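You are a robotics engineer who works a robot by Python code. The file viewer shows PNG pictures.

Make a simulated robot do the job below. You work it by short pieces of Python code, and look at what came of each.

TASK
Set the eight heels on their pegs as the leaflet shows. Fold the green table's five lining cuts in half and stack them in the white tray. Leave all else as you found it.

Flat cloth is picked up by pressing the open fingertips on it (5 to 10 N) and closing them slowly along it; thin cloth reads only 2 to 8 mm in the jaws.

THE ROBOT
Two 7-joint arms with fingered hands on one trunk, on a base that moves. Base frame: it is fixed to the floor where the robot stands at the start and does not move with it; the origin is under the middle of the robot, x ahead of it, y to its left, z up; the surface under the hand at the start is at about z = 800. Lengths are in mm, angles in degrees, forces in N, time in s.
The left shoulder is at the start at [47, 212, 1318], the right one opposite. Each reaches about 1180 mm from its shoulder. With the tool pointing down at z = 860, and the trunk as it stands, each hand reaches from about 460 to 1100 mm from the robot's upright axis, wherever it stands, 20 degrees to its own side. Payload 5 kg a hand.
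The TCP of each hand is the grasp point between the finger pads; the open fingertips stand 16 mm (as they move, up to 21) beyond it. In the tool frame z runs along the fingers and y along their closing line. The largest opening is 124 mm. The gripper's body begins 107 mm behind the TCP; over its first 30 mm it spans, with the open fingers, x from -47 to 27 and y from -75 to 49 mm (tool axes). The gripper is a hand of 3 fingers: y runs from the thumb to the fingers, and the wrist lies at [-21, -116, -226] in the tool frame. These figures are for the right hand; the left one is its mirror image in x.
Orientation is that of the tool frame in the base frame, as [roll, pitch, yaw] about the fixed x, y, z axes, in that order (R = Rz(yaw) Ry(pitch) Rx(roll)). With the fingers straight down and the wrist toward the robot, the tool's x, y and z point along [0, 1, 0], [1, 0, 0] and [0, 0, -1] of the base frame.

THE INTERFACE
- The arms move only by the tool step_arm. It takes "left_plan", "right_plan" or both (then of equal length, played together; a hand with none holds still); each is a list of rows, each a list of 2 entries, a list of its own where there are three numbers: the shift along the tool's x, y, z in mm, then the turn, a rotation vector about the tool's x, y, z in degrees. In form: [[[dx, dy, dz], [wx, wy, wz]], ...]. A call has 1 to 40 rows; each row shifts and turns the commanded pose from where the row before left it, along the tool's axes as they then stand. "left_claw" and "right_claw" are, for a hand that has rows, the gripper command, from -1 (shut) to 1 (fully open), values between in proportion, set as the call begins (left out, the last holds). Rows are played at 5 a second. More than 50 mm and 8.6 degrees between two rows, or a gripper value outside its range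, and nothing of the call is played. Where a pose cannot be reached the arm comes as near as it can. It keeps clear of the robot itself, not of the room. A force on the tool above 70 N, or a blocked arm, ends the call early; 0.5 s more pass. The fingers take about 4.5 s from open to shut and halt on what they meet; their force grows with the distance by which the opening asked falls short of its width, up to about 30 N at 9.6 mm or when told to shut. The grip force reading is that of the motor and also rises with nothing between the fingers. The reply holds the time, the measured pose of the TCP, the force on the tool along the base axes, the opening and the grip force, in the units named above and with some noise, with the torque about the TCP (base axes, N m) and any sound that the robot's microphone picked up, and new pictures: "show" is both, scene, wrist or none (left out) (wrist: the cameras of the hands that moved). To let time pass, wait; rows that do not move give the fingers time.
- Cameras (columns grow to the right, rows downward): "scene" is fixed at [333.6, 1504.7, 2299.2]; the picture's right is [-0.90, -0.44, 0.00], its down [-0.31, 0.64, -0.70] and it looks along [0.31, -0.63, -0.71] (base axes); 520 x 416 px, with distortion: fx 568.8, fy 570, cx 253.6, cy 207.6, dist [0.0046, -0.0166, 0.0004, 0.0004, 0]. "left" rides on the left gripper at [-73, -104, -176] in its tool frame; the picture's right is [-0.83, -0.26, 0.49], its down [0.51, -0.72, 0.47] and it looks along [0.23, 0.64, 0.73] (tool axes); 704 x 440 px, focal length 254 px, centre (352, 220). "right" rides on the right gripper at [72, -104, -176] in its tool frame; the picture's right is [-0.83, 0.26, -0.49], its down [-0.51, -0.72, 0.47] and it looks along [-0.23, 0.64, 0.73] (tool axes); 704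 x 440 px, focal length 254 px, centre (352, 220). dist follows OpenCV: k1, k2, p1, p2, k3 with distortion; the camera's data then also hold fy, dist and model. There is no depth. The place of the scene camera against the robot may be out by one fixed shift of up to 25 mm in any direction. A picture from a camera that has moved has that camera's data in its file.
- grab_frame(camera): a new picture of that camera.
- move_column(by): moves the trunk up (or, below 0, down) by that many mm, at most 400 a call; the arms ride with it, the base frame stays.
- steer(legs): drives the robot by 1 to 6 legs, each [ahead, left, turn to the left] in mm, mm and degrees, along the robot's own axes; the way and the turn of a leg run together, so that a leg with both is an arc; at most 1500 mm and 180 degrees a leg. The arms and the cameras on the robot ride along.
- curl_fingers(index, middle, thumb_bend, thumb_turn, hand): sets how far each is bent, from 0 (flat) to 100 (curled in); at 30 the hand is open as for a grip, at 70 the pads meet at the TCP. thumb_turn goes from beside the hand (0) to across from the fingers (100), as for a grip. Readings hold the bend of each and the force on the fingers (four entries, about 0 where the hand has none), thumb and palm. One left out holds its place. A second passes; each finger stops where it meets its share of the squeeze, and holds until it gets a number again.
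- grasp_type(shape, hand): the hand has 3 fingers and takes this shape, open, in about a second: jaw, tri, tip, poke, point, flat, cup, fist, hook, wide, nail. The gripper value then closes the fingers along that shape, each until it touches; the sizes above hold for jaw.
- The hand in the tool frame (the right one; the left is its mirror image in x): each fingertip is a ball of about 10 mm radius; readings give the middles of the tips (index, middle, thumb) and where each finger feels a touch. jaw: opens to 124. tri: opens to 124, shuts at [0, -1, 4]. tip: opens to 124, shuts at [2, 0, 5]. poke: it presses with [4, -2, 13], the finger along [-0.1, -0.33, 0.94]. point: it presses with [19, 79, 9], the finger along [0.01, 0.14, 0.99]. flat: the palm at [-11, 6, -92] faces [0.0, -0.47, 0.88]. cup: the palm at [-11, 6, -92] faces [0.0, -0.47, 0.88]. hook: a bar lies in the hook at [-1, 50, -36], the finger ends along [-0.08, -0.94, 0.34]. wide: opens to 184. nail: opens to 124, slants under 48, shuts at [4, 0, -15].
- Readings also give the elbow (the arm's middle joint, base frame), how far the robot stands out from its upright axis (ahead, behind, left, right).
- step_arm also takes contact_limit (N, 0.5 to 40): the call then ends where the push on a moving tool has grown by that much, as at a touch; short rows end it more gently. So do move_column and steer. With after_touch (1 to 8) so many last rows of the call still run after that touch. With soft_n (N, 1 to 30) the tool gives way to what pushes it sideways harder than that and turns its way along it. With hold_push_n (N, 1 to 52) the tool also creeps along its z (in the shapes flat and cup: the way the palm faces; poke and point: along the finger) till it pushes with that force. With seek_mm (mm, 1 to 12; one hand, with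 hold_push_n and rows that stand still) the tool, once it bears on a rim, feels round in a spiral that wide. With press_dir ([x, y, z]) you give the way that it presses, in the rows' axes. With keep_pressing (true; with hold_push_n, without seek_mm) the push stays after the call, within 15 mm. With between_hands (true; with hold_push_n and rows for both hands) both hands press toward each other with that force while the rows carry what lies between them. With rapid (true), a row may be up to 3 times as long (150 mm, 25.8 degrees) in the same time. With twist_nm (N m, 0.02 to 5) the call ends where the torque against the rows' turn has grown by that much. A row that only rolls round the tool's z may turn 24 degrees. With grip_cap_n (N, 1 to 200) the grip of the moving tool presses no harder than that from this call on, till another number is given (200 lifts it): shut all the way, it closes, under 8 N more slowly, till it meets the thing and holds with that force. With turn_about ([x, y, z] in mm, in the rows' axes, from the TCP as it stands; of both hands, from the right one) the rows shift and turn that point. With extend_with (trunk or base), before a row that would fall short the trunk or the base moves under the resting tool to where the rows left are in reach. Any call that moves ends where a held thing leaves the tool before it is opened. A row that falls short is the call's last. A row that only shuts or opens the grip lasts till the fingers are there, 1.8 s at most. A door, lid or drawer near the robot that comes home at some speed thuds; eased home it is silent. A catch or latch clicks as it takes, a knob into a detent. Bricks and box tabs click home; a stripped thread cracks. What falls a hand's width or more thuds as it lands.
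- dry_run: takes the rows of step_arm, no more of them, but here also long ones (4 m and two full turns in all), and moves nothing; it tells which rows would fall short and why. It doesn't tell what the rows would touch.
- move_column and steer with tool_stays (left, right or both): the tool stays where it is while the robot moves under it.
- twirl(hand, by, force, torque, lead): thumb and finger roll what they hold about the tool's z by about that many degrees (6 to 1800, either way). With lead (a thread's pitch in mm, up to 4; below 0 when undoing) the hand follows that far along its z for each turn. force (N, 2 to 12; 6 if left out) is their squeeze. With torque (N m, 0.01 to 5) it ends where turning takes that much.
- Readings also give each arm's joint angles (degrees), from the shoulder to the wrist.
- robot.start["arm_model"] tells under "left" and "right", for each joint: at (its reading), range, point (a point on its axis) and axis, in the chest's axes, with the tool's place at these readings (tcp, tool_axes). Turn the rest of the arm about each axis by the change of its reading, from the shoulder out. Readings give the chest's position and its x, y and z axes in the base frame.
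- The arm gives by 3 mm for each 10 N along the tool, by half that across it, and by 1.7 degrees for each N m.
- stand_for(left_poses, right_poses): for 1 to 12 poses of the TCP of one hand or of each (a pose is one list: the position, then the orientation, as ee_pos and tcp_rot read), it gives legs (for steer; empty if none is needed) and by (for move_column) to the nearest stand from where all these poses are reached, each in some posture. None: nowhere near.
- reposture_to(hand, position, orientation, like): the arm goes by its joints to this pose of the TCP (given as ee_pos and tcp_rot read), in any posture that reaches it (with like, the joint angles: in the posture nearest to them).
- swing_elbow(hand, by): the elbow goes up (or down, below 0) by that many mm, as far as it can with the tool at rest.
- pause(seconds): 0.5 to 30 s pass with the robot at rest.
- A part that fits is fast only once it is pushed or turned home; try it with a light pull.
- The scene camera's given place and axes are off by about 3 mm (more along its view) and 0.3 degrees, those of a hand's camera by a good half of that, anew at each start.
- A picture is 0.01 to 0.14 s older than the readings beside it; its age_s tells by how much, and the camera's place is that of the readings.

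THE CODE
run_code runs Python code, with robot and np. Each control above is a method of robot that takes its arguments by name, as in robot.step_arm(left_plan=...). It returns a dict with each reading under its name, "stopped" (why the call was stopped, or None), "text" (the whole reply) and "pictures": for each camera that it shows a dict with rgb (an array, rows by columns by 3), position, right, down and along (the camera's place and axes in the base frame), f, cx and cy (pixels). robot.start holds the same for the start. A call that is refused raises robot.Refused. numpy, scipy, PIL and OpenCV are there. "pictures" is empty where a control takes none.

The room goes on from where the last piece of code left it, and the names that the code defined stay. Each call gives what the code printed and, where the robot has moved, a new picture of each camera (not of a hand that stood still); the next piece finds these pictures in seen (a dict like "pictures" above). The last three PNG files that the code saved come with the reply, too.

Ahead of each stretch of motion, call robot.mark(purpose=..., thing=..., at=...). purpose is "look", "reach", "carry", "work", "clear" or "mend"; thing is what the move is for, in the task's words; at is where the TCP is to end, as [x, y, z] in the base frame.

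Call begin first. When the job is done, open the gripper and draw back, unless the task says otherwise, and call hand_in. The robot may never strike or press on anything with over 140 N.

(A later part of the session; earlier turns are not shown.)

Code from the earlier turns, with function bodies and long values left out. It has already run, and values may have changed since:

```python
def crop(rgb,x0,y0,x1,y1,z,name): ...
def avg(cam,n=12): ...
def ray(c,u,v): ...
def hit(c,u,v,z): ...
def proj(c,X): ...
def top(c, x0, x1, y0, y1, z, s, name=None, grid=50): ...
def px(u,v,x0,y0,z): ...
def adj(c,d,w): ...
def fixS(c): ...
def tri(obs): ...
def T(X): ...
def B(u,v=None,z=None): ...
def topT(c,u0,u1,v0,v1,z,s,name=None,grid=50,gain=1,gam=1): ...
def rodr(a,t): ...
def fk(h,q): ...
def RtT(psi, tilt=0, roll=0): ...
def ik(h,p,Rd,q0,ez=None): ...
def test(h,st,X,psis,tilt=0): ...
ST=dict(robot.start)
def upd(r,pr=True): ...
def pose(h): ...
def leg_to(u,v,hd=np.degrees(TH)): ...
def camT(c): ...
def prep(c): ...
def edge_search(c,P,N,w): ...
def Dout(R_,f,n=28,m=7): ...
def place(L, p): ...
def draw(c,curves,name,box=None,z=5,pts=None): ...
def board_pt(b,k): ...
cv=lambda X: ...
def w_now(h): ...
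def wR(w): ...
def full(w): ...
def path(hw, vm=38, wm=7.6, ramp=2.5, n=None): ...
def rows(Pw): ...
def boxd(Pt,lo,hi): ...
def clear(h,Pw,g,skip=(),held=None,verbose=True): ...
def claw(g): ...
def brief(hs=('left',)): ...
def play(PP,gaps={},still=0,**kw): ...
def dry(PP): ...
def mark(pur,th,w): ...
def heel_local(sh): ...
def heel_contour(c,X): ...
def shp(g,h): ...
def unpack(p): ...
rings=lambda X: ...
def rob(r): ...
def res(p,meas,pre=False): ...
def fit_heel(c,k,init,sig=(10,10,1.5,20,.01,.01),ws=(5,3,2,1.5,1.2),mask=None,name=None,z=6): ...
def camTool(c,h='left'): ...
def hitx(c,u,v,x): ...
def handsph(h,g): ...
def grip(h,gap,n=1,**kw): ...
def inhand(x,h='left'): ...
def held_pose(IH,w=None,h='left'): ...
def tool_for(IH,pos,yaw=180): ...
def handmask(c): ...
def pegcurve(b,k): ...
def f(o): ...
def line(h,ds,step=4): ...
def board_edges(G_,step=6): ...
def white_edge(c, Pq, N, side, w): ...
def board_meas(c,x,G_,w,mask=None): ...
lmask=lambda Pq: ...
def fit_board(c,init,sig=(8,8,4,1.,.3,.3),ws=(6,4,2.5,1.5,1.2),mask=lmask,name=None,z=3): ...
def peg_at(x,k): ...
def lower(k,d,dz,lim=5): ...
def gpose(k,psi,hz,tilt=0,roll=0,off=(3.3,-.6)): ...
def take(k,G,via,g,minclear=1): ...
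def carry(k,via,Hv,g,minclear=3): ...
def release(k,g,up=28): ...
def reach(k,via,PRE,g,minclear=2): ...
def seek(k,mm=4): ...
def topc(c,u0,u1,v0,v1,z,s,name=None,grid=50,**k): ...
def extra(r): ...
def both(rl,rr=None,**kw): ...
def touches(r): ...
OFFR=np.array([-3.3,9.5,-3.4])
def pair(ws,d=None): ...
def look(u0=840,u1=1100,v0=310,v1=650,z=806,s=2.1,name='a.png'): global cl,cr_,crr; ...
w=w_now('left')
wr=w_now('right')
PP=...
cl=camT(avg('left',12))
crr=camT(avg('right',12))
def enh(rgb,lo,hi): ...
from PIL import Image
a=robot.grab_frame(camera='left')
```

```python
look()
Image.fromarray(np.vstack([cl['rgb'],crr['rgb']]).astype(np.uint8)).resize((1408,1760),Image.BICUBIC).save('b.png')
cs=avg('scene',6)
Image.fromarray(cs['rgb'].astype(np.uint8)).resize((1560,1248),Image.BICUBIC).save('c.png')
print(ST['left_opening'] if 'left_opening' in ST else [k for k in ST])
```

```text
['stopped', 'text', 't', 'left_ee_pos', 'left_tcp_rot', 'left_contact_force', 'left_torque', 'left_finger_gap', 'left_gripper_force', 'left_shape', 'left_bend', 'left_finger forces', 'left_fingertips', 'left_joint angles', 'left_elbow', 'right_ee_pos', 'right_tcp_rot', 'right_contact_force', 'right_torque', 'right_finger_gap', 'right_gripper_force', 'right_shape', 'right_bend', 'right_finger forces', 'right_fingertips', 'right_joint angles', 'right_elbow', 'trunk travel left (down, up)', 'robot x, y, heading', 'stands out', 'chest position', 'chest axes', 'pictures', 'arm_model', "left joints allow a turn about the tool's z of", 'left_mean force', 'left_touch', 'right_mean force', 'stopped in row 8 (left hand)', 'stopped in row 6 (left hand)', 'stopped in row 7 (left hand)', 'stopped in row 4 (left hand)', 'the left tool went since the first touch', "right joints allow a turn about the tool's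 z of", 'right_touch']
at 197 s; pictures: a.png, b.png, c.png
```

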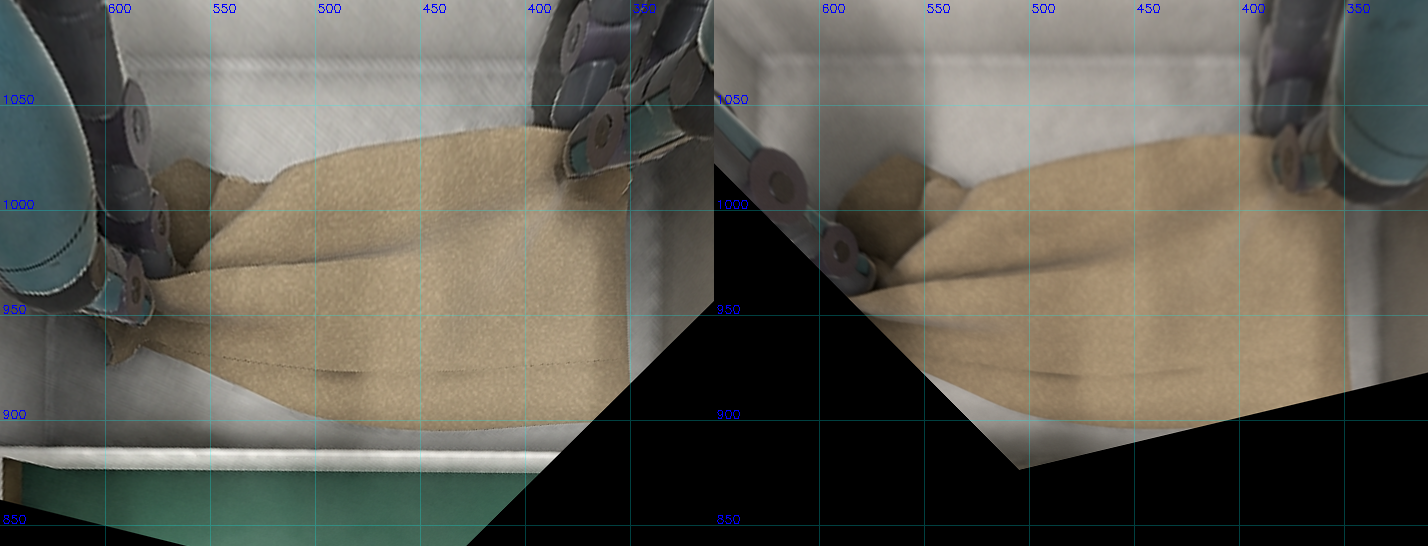

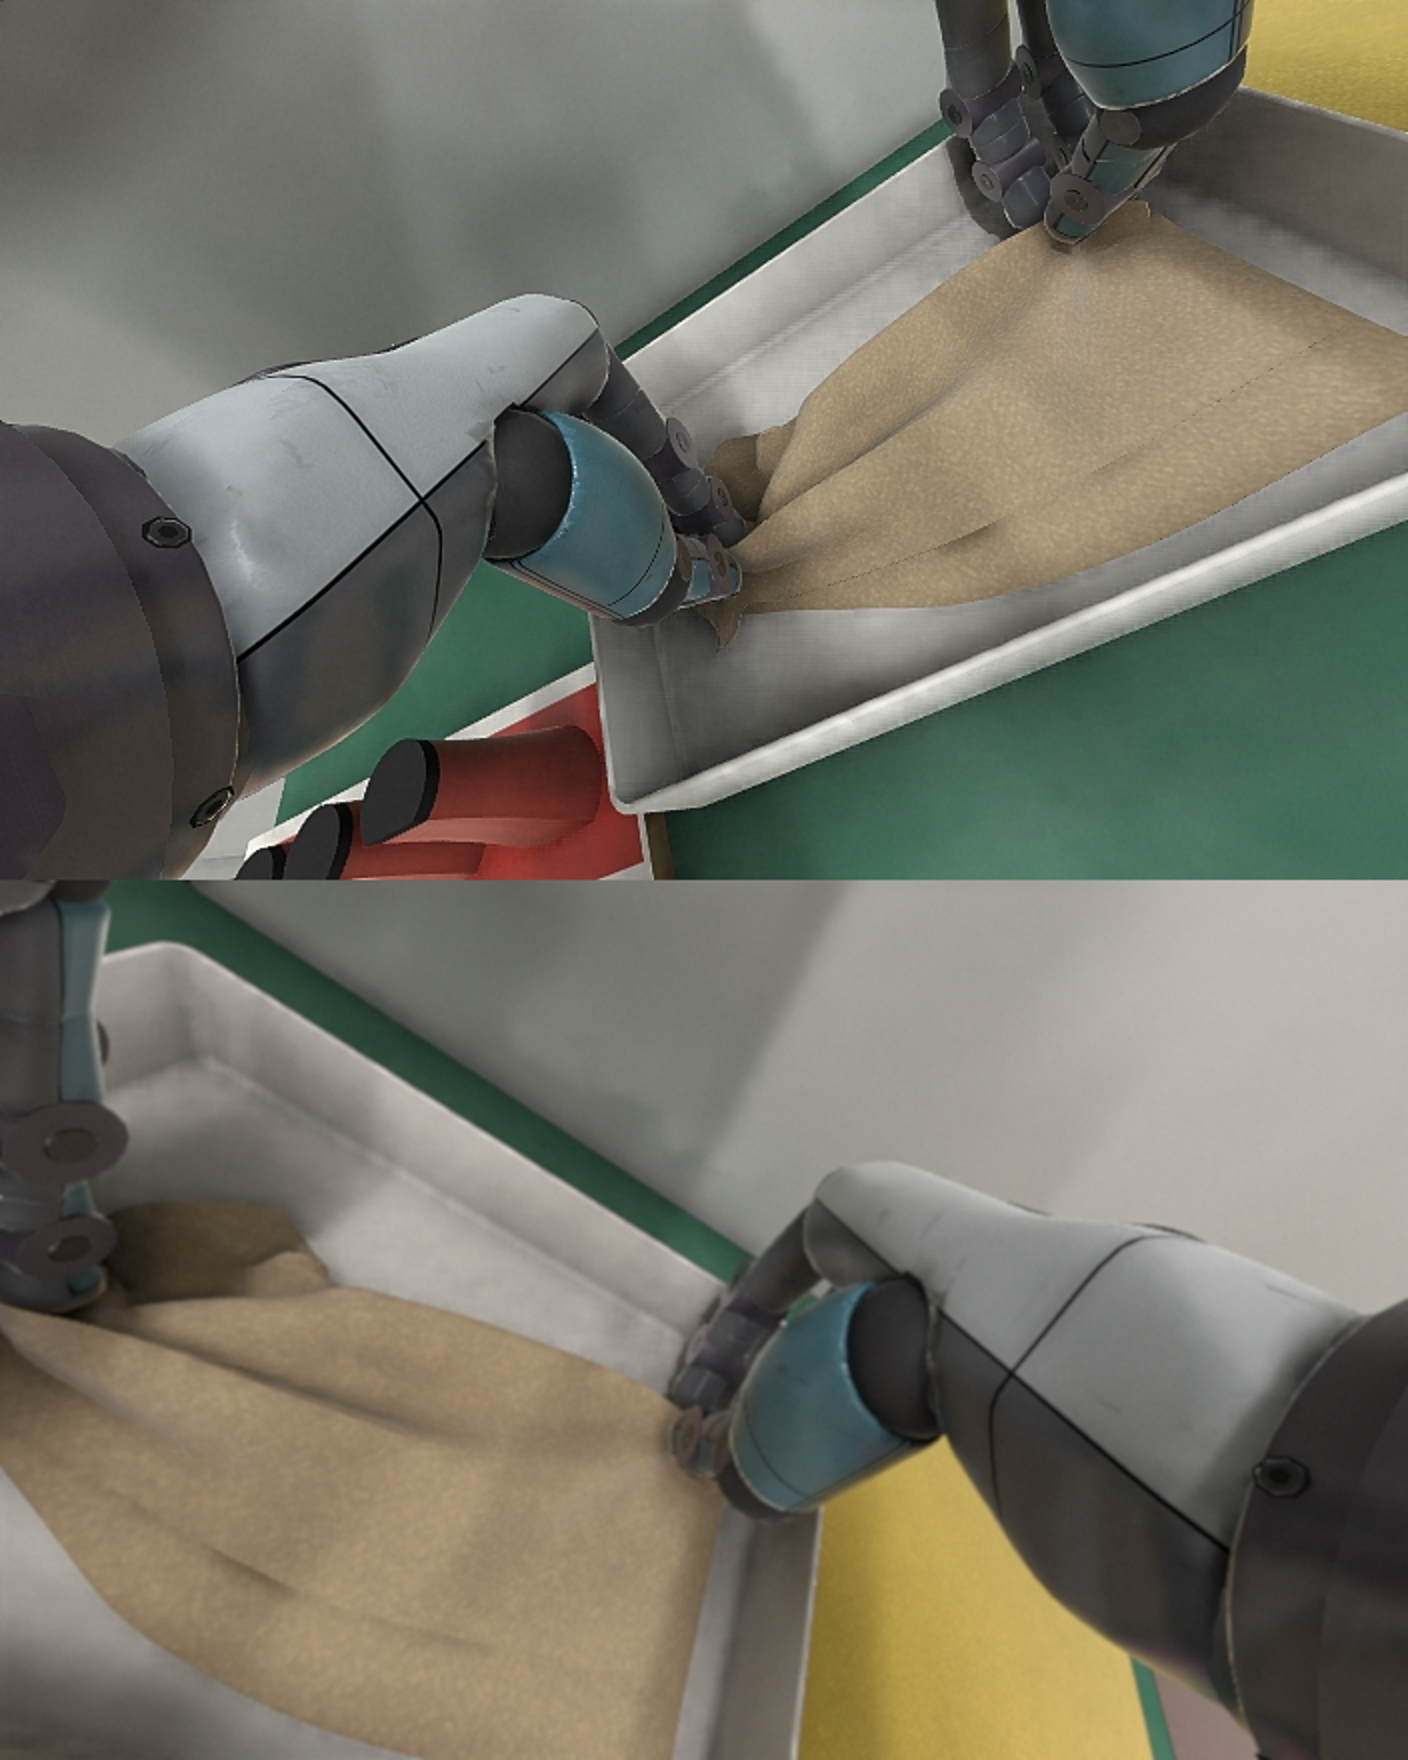

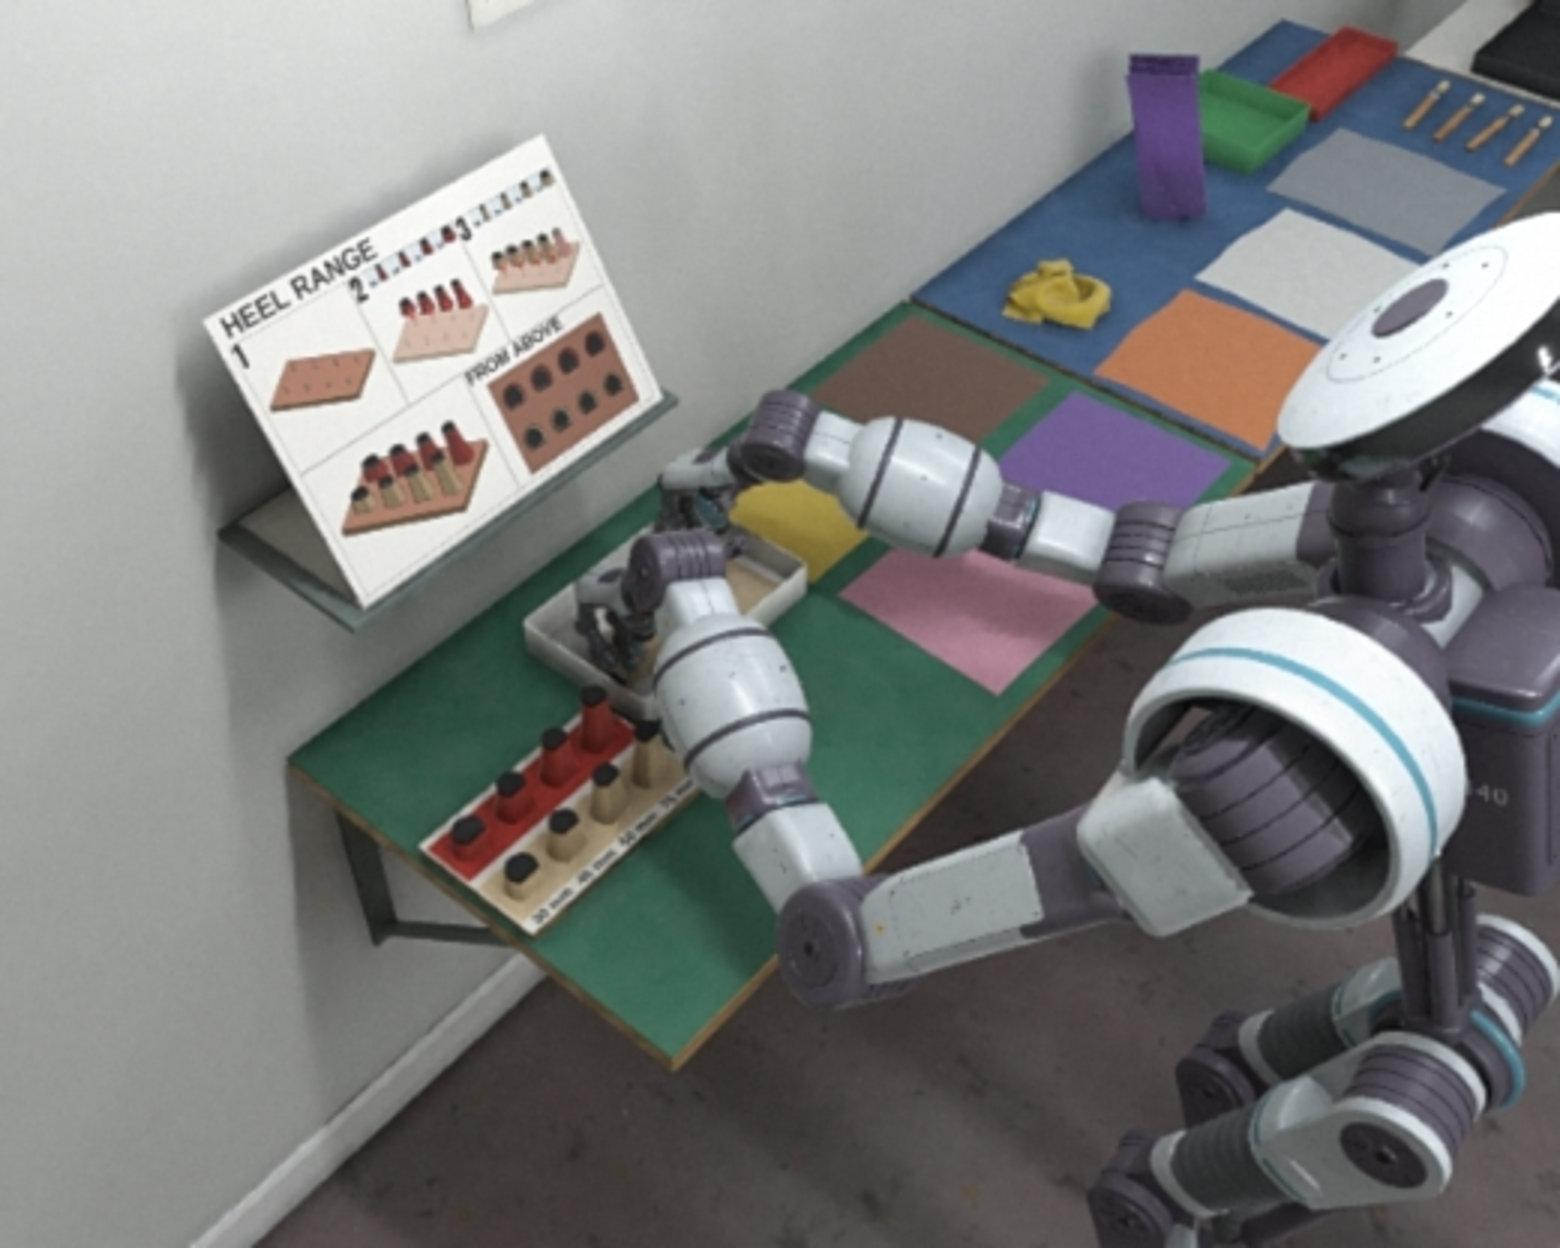

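```python
L=[[950,578,900,0,0,0],[895,577,1005,0,0,0],[830,575,1055,0,0,0]]
R=[[1000,389,888,0,0,0],[915,391,960,0,0,0],[830,392,985,0,0,0]]
PP=path({'left':L,'right':R},vm=30)
for h in PP: clear(h,PP[h],0)
d=PP['left'][:,:3]-(PP['right'][:,:3]-OFFR);print(np.linalg.norm(d,axis=1).round())
r=dry(PP)
```

```text
left 12 rows; ik err 0.0; q [  57.   16.  -26.  114.   16. -107.   32.] hand-table 17@0; hand-tray 20@0; hand-shelf 23@7;
right 12 rows; ik err 0.0; q [  52.   18.  -28.  112.   14. -100.   32.] hand-tray 7@0; hand-table 12@0;
[209. 209. 208. 207. 205. 203. 202. 201. 201. 202. 203. 203. 204.]
every row is in reach
left fingertips at the last pose, as now bent (base frame): [[949.0, 339.0, 1050.0], [955.0, 364.0, 1050.0], [937.0, 353.0, 1050.0]]
right fingertips at the last pose, as now bent (base frame): [[915.0, 178.0, 982.0], [896.0, 157.0, 981.0], [896.0, 177.0, 984.0]]
at 197 s; pictures: scene
```

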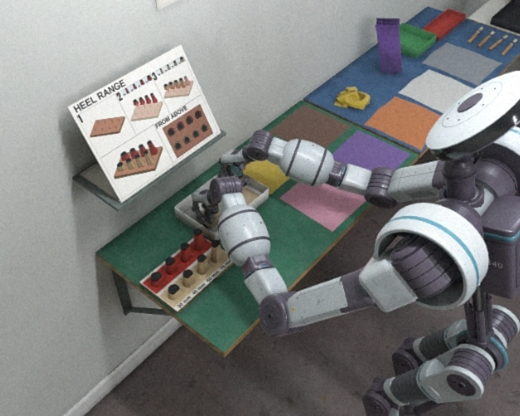

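```python
L=[[935,578,900,0,0,0],[870,577,1000,0,0,0],[825,575,1055,0,0,0]]
R=[[985,389,888,0,0,0],[892,391,955,0,0,0],[825,392,985,0,0,0]]
PP=path({'left':L,'right':R},vm=28)
for h in PP: clear(h,PP[h],0)
mark('mend','tan lining cut',L[-1])
r=play(PP,still=3)
cl=camT(avg('left',3));crr=camT(avg('right',3))
Image.fromarray(np.vstack([cl['rgb'],crr['rgb']]).astype(np.uint8)).resize((1232,1540),Image.BICUBIC).save('b.png')
cs=avg('scene',4);crop(cs['rgb'],150,130,400,330,5,'c.png')
```

```text
left 12 rows; ik err 0.0; q [  57.   16.  -26.  114.   16. -108.   32.] hand-table 17@0; hand-tray 20@0;
right 12 rows; ik err 0.0; q [  51.   18.  -28.  113.   14. -100.   33.] hand-tray 7@0; hand-table 12@0;
t 199.9 left [ 825.6  574.8 1054.8    0.4   -0.3    0.2] F [ 1.4  1.  -1.8] gap 0.0 grip 22.0 ff [0.0, 0.0, 0.0, 0.0, 0.1, 0.1] q [  57.   16.  -26.  114.   16. -108.   32.] el [475. 814. 977.]
t 199.9 right [824.5 391.1 985.1   0.3  -0.4  -0.1] F [-0.5 -0.  -0.2] gap 4.1 grip 22.0 ff [0.0, 0.0, 0.0, 0.0, 0.1, 0.0] q [  51.   18.  -28.  113.   14. -100.   32.] el [436. 141. 950.]
["left joints allow a turn about the tool's z of: [230.0, -20.0]", "right joints allow a turn about the tool's z of: [30.0, -230.0]"]
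at 202 s; pictures: scene, right, left, b.png, c.png
```

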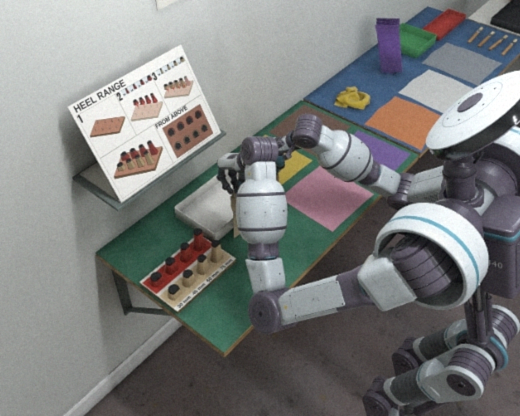

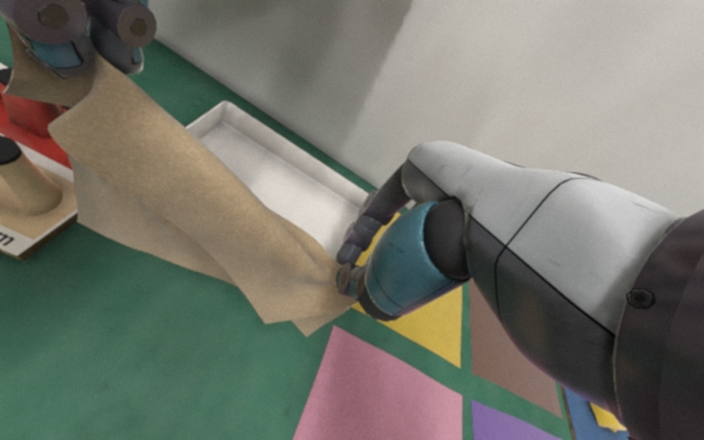

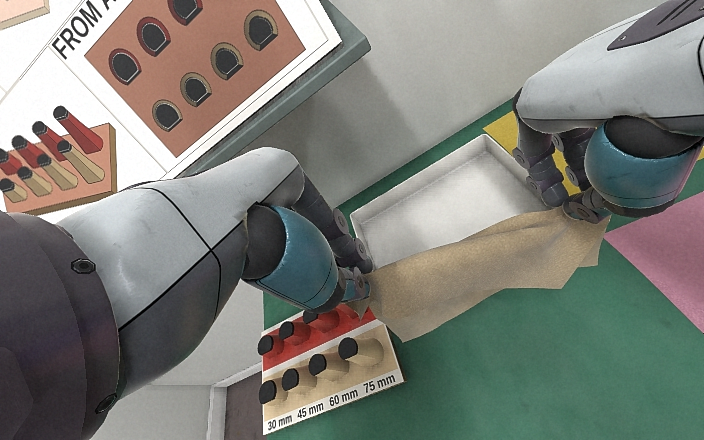

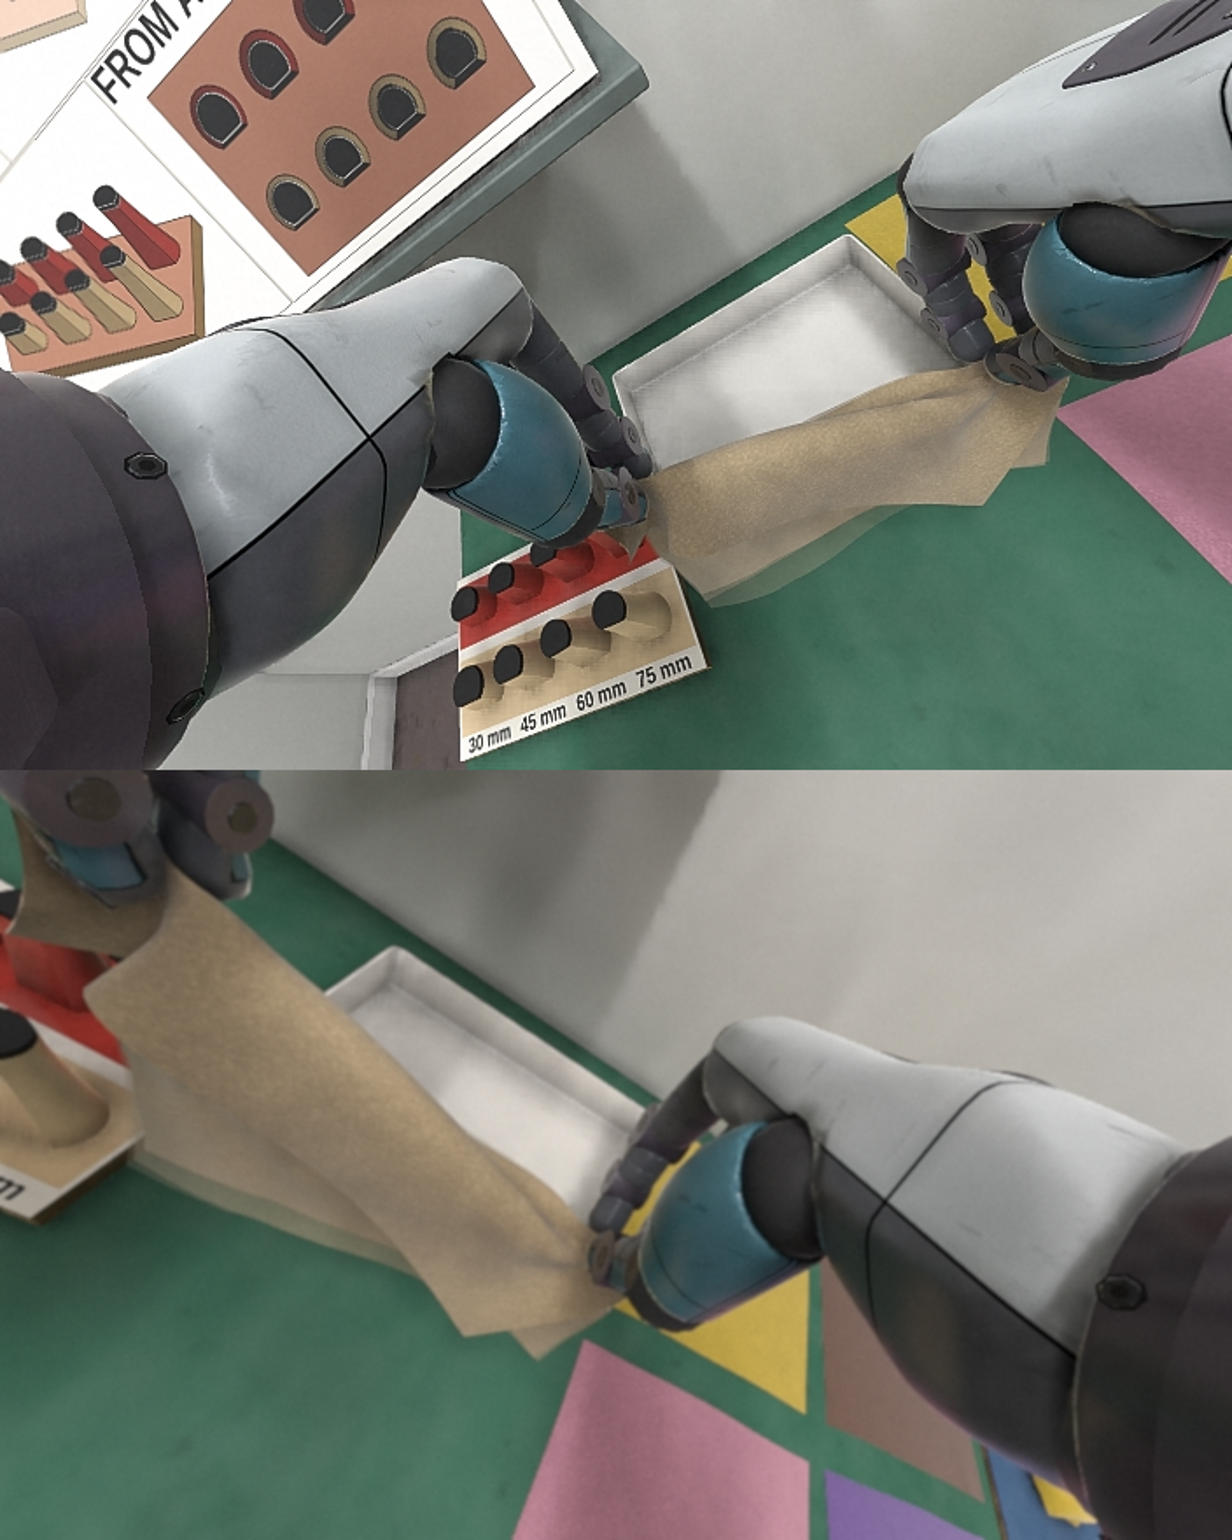

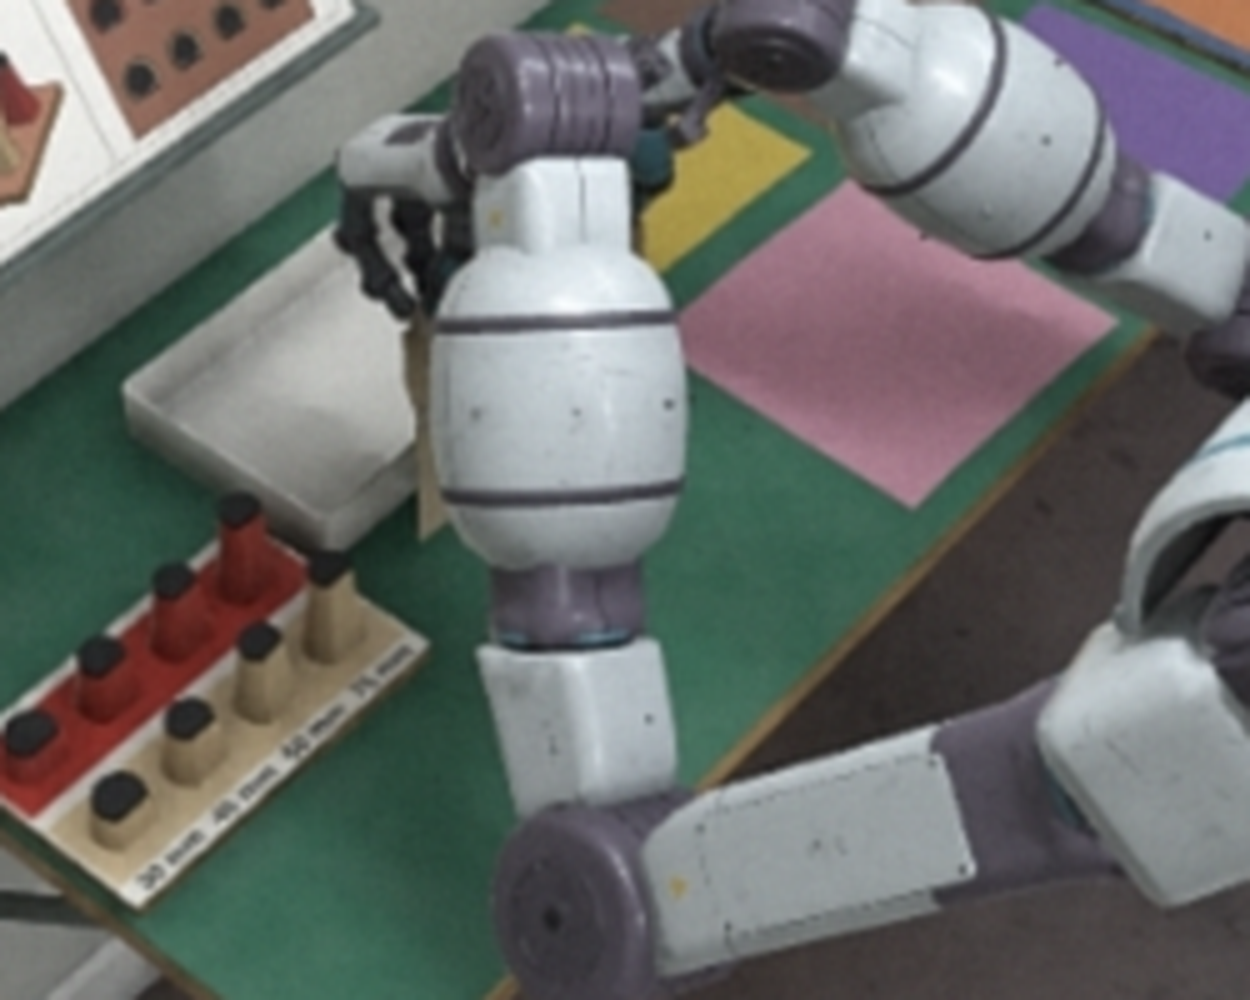

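```python
cl=camT(avg('left',4));crr=camT(avg('right',4));cr_=adj(crr,-OFFR,np.zeros(3))
crop(cl['rgb'],330,170,630,370,4,'a.png');crop(crr['rgb'],0,30,380,350,3.5,'b.png')
print(ST['t'])
```

```text
Traceback (most recent call last):
  File "code97", line 2, in <module>
    crop(cl['rgb'],330,170,630,370,4,'a.png');crop(crr['rgb'],0,30,380,350,3.5,'b.png')
                                              ~~~~^^^^^^^^^^^^^^^^^^^^^^^^^^^^^^^^^^^^^
  File "code1", line 10, in crop
    im=Image.fromarray(rgb[y0:y1,x0:x1]).resize(((x1-x0)*z,(y1-y0)*z),Image.LANCZOS); im.save(name)
TypeError: 'float' object cannot be interpreted as an integer
at 202 s; pictures: a.png
```

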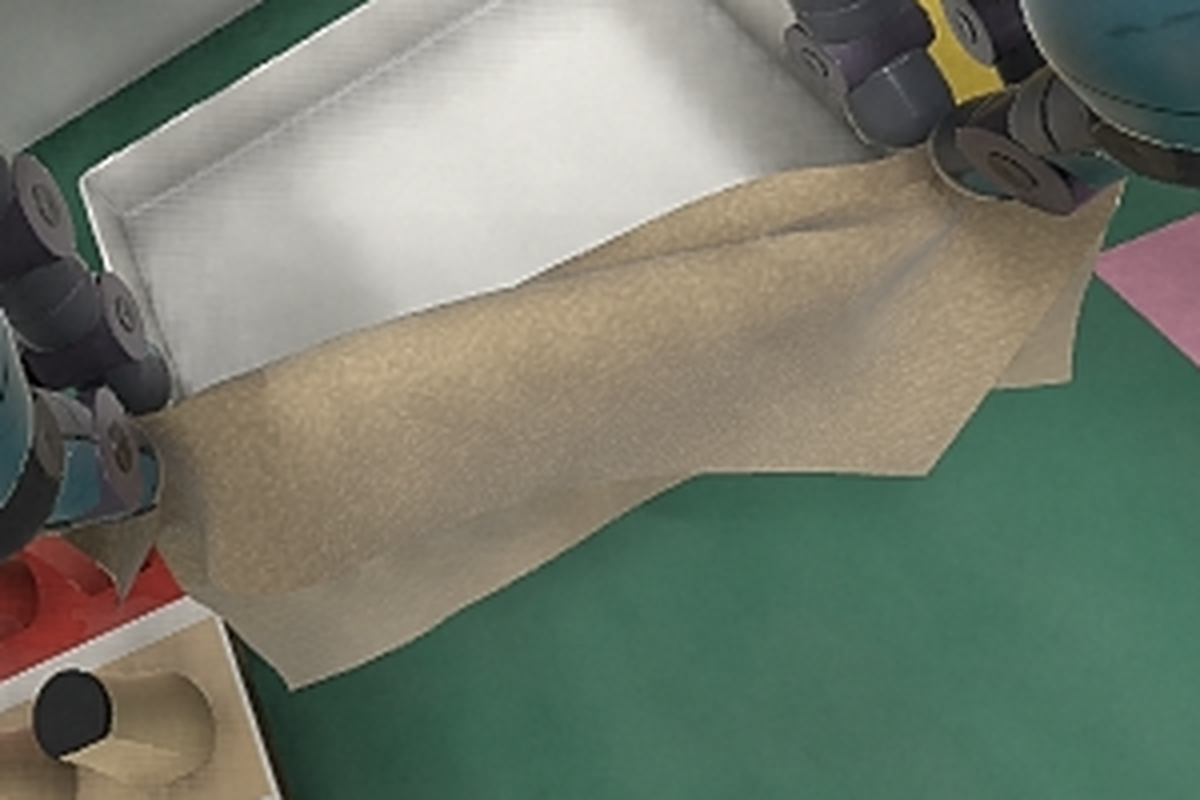

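```python
crop(crr['rgb'],0,30,380,350,3,'b.png')
for nm,pl,pr in(('big L',(330+291/4,170+689/4),(78,222)),('small R',(330+930/4,170+474/4),(265,323)),('big R',(330+1072/4,170+381/4),(308,336)),('tip',(330+120/4,170+600/4),(5,90)),('vert',(330+222/4,170+592/4),(50,122))):
    print(nm,tri([(cl,pl),(cr_,pr)]))
```

```text
big L (array([806.33351544, 613.33076118, 857.42496049]), [0.05, 0.11])
small R (array([785.49693298, 416.92022524, 892.70270094]), [1.64, 1.91])
big R (array([800.91189301, 360.09371488, 852.6357144 ]), [2.44, 2.54])
tip (array([ 799.64749401,  592.7625372 , 1024.79314927]), [0.64, 1.56])
vert (array([ 792.74541721,  568.34715283, 1027.86905481]), [3.21, 7.05])
at 202 s; pictures: b.png
```

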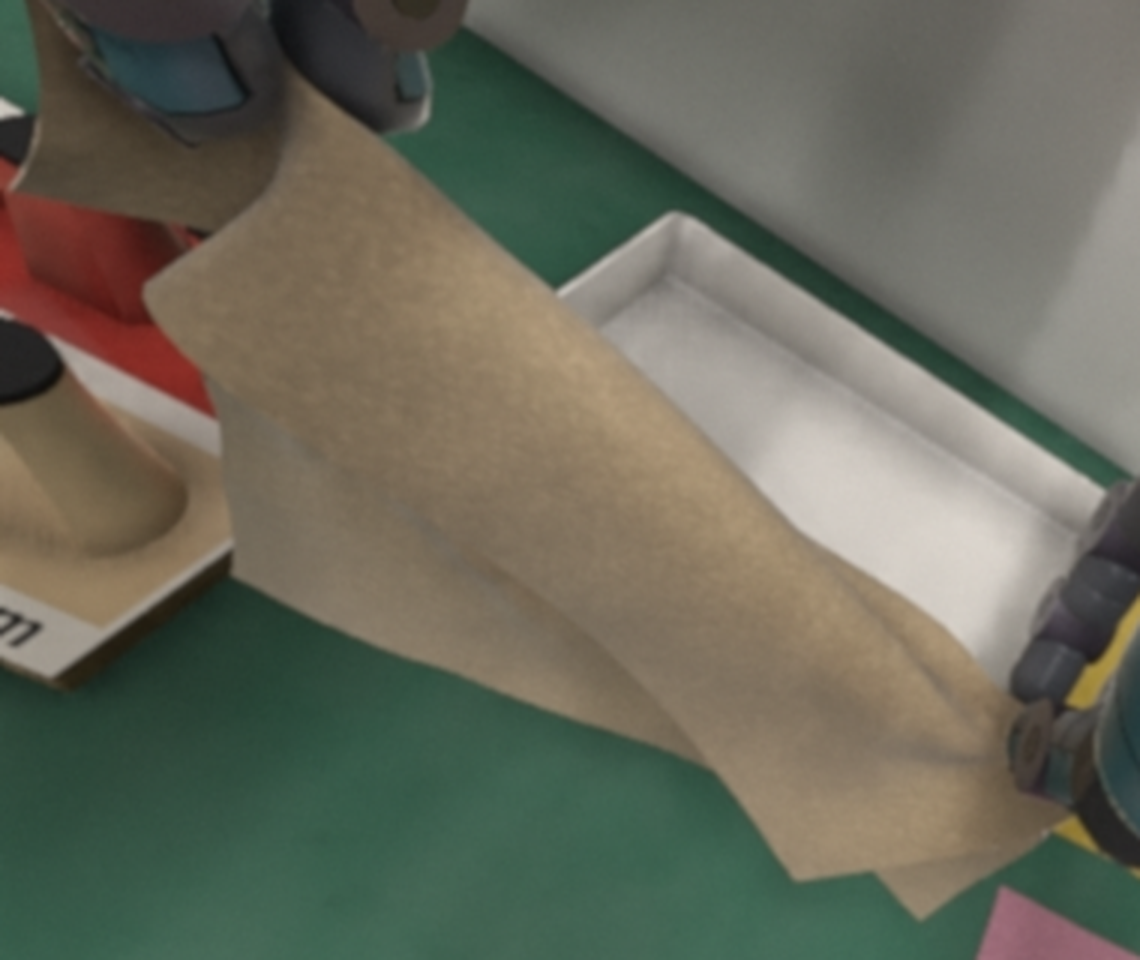

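```python
L=[[868,572,1062,0,12,0],[903,570,1050,0,22,0],[912,570,1015,0,24,0]]
R=[[867,389,992,0,12,0],[902,387,980,0,22,0],[911,387,945,0,24,0]]
PP=path({'left':L,'right':R},vm=20,wm=5)
for h in PP: clear(h,PP[h],0)
def cl1(h,w,g=0):
    b=clear(h,np.array([w_now(h),full(w)]),g,verbose=False)
    b=clear(h,np.array([full(w)]*3),g,verbose=False)
    return {k:round(v[0]) for k,v in b.items() if v[0]<45}
for w in ([912,570,1015,0,24,0],[915,570,1000,0,24,0],[945,570,968,0,22,0],[970,570,940,0,18,0],[1000,570,905,0,12,0],[1018,570,880,0,8,0],[1018,570,880,0,0,0]):
    print(w,cl1('left',w))
r=dry(PP)
```

```text
left 9 rows; ik err 0.0; q [ 50.  19. -30. 111.  -1. -76.  35.] hand-shelf 33@6;
right 9 rows; ik err 0.0; q [ 44.  20. -30. 108.  -3. -68.  37.] 
[912, 570, 1015, 0, 24, 0] {('hand', 'shelf'): 42}
[915, 570, 1000, 0, 24, 0] {}
[945, 570, 968, 0, 22, 0] {('hand', 'shelf'): 43}
[970, 570, 940, 0, 18, 0] {}
[1000, 570, 905, 0, 12, 0] {}
[1018, 570, 880, 0, 8, 0] {('hand', 'tray'): 34}
[1018, 570, 880, 0, 0, 0] {('arm', 'shelf'): 14, ('hand', 'tray'): 34}
every row is in reach
left fingertips at the last pose, as now bent (base frame): [[1028.0, 313.0, 1013.0], [1035.0, 338.0, 1013.0], [1018.0, 327.0, 1006.0]]
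right fingertips at the last pose, as now bent (base frame): [[993.0, 153.0, 948.0], [976.0, 132.0, 941.0], [975.0, 153.0, 942.0]]
at 202 s; pictures: scene
```

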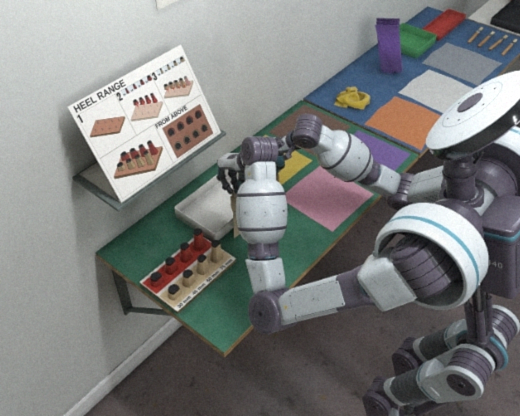

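```python
mark('carry','tan lining cut',L[-1])
r=play(PP,still=4)
cl=camT(avg('left',2));crr=camT(avg('right',2));cr_=adj(crr,-OFFR,np.zeros(3))
Image.fromarray(np.vstack([cl['rgb'],crr['rgb']]).astype(np.uint8)).resize((1408,1760),Image.BICUBIC).save('b.png')
```

```text
t 204.9 left [ 912.   569.3 1015.2    0.1   24.    -0.3] F [ 1.1  0.8 -1.9] gap 0.0 grip 22.3 ff [0.0, 0.0, 0.0, 0.1, 0.1, 0.0] q [ 50.  19. -30. 111.  -0. -76.  35.] el [424. 834. 943.]
t 204.9 right [911.6 387.4 945.3  -0.1  24.3  -0.2] F [-0.5 -0.3 -0.4] gap 4.1 grip 21.7 ff [0.0, 0.0, 0.0, 0.1, 0.1, 0.0] q [ 44.  20. -30. 108.  -3. -68.  37.] el [388. 126. 924.]
["left joints allow a turn about the tool's z of: [240.0, -70.0]", "right joints allow a turn about the tool's z of: [40.0, -240.0]"]
at 205 s; pictures: scene, right, left, b.png
```

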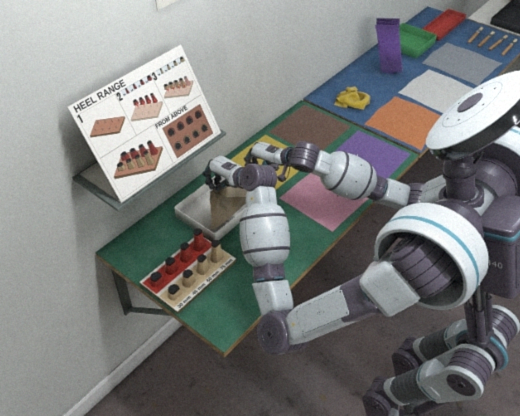

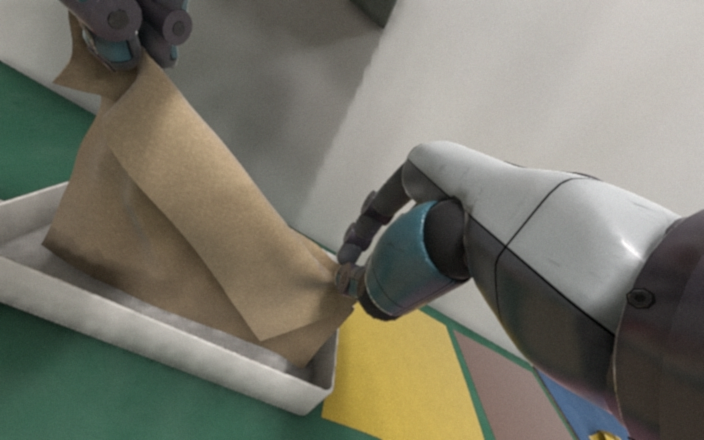

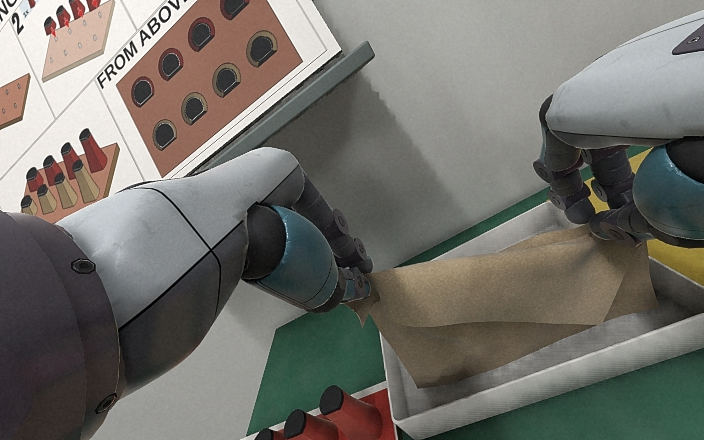

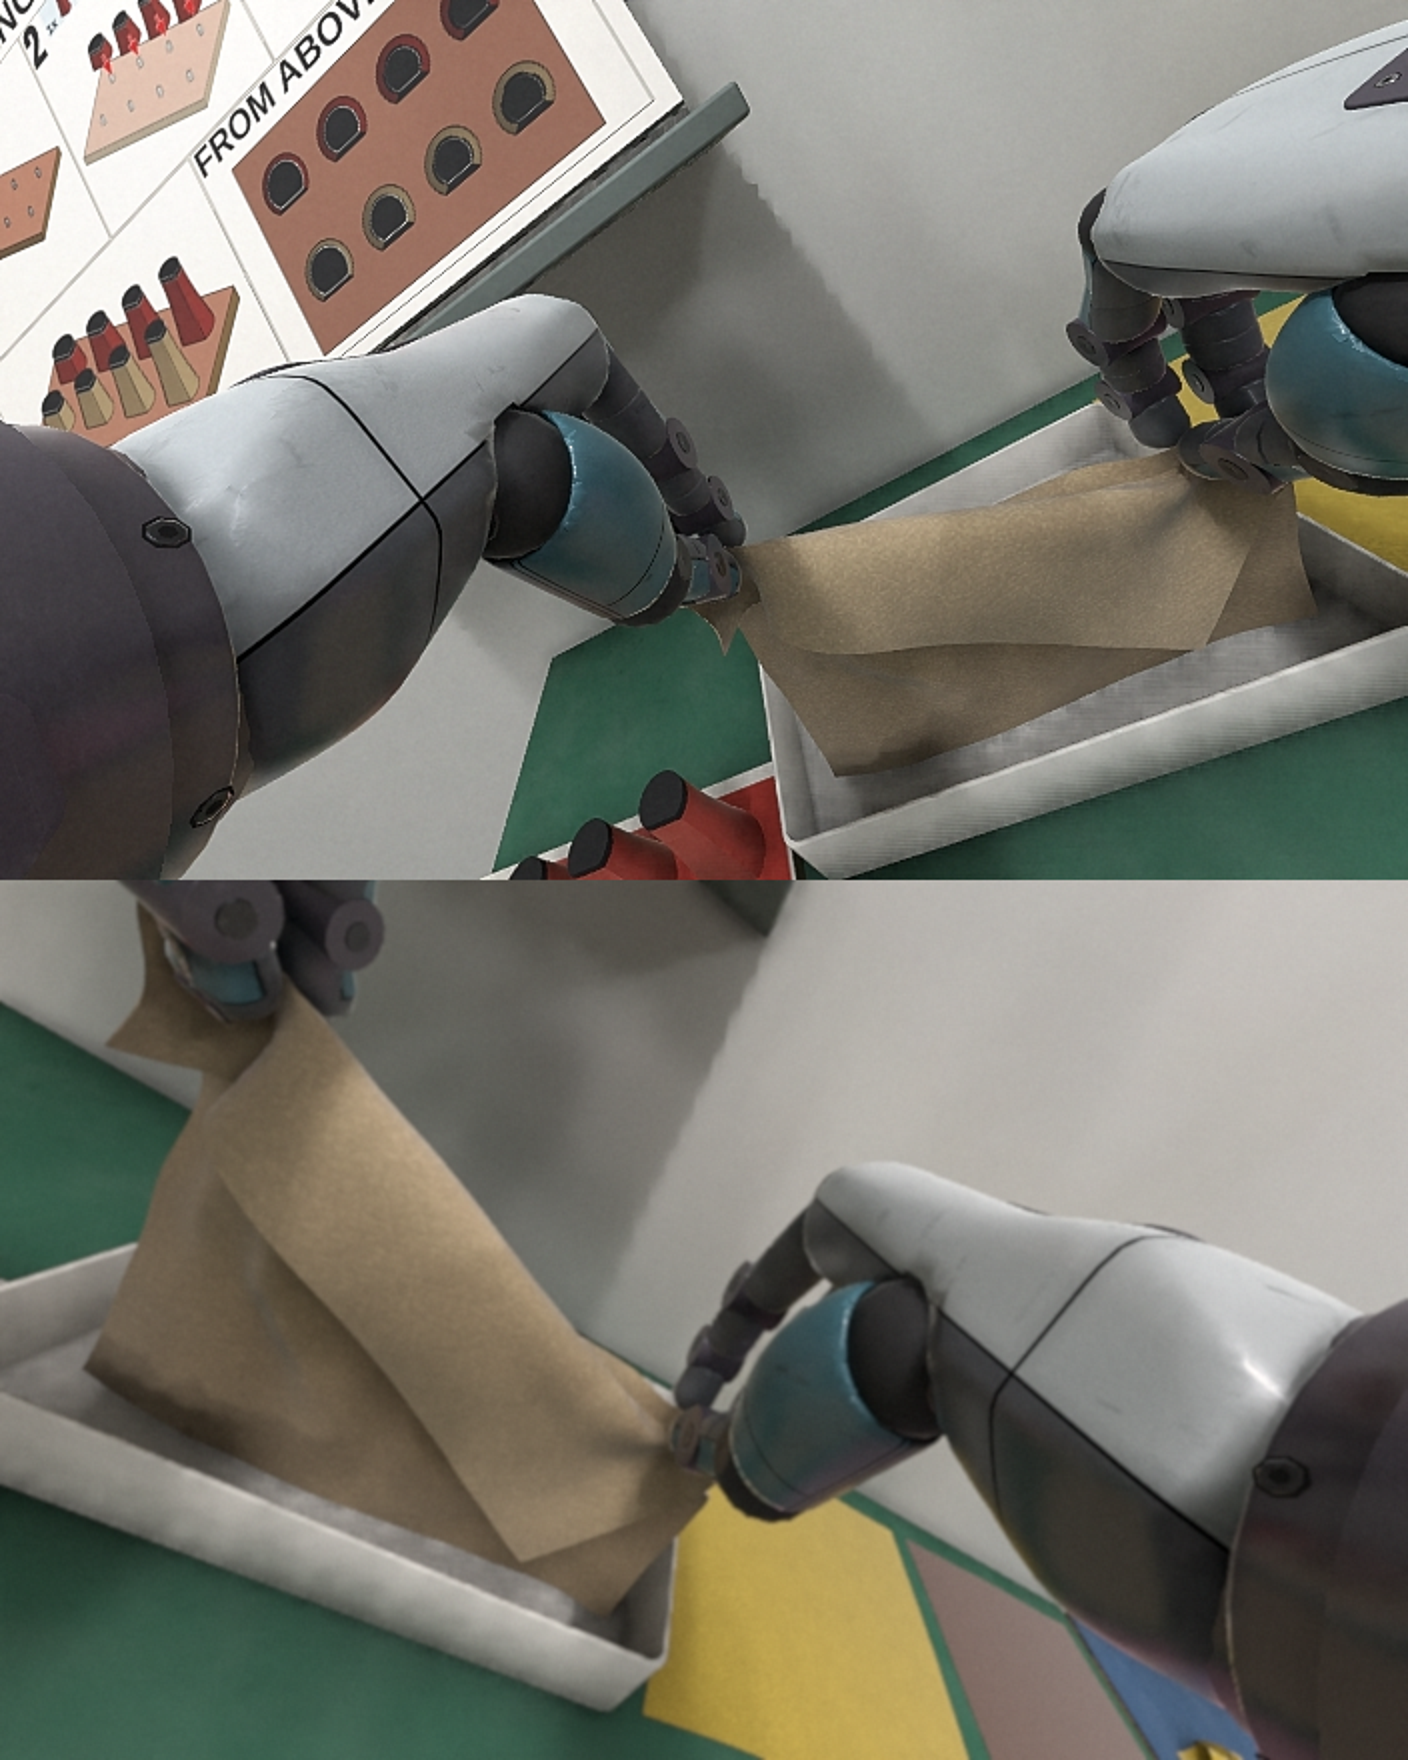

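```python
for nm,pl,pr in(('big L',(835/2,776/2),(84/2,(1369-880)/2)),('small R',(1206/2,649/2),(522/2,(1561-880)/2)),('big R',(1318/2,616/2),(610/2,(1616-880)/2)),('tip',(724/2,656/2),(106/2,(1045-880)/2)),('rimNL',(788/2,845/2),(0,0))):
    print(nm,tri([(cl,pl),(cr_,pr)]))
print(hit(cl,788/2,843/2,850),hit(cr_,668/2,(1655-880)/2,850))
```

```text
big L (array([915.99361748, 604.37569871, 821.75218987]), [0.83, 1.47])
small R (array([892.5930325 , 411.58823501, 853.67933026]), [0.35, 0.4])
big R (array([907.76814389, 352.99647248, 818.33520782]), [2.11, 1.89])
tip (array([892.61552673, 586.51008566, 976.06005552]), [0.29, 0.68])
rimNL (array([ 803.74157512,  534.55552405, 1034.51941754]), [43.29, 157.22])
[879.50501773 628.45875617 850.        ] [882.01635393 331.88222951 850.        ]
at 205 s; pictures: none, as the robot has not moved
```

```python
L=[[906,570,1000,0,24,0],[926,570,982,0,23,0],[975,570,933,0,18,0],[1024,570,879,0,10,0],[995,572,846,0,4,0],[958,574,832,0,0,0]]
R=[[905,387,930,0,24,0],[925,387,912,0,22,0],[974,387,868,0,14,0],[1018,387,835,0,6,0],[1016,387,830,0,2,0],[1008,387,828,0,0,0]]
PP=path({'left':L,'right':R},vm=20,wm=5)
for h in PP: clear(h,PP[h],0)
print(np.linalg.norm(PP['left'][:,:3]-(PP['right'][:,:3]-OFFR),axis=1).round())
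mark('work','tan lining cut',L[-1])
r=play(PP,still=2)
look()
```

```text
left 17 rows; ik err 0.0; q [ 55.  14. -32.  83.  12. -75.  30.] hand-table 16@17; hand-tray 25@17;
right 17 rows; ik err 0.0; q [ 59.  12. -32.  73.  13. -70.  27.] hand-tray 8@13; hand-table 12@17;
[203. 203. 204. 204. 204. 203. 203. 202. 201. 201. 199. 197. 195. 195. 197. 200. 203. 204.]
t 208.8 left [958.8 574.2 832.6  -0.3   0.4   0. ] F [ 1.3  1.1 -1.2] gap 0.0 grip 22.0 ff [0.1, 0.1, 0.1, 0.0, 0.0, 0.1] q [ 55.  14. -32.  83.  12. -74.  30.] el [459. 796. 959.]
t 208.8 right [1007.5  387.6  828.2   -0.2   -0.2    0.3] F [-0.  -0.7  0.1] gap 4.1 grip 22.4 ff [0.0, 0.0, 0.0, 0.0, 0.0, 0.0] q [ 59.  12. -31.  73.  13. -70.  27.] el [492. 191. 982.]
["left joints allow a turn about the tool's z of: [120.0, -50.0]", "right joints allow a turn about the tool's z of: [60.0, -90.0]"]
at 209 s; pictures: scene, right, left, a.png
```

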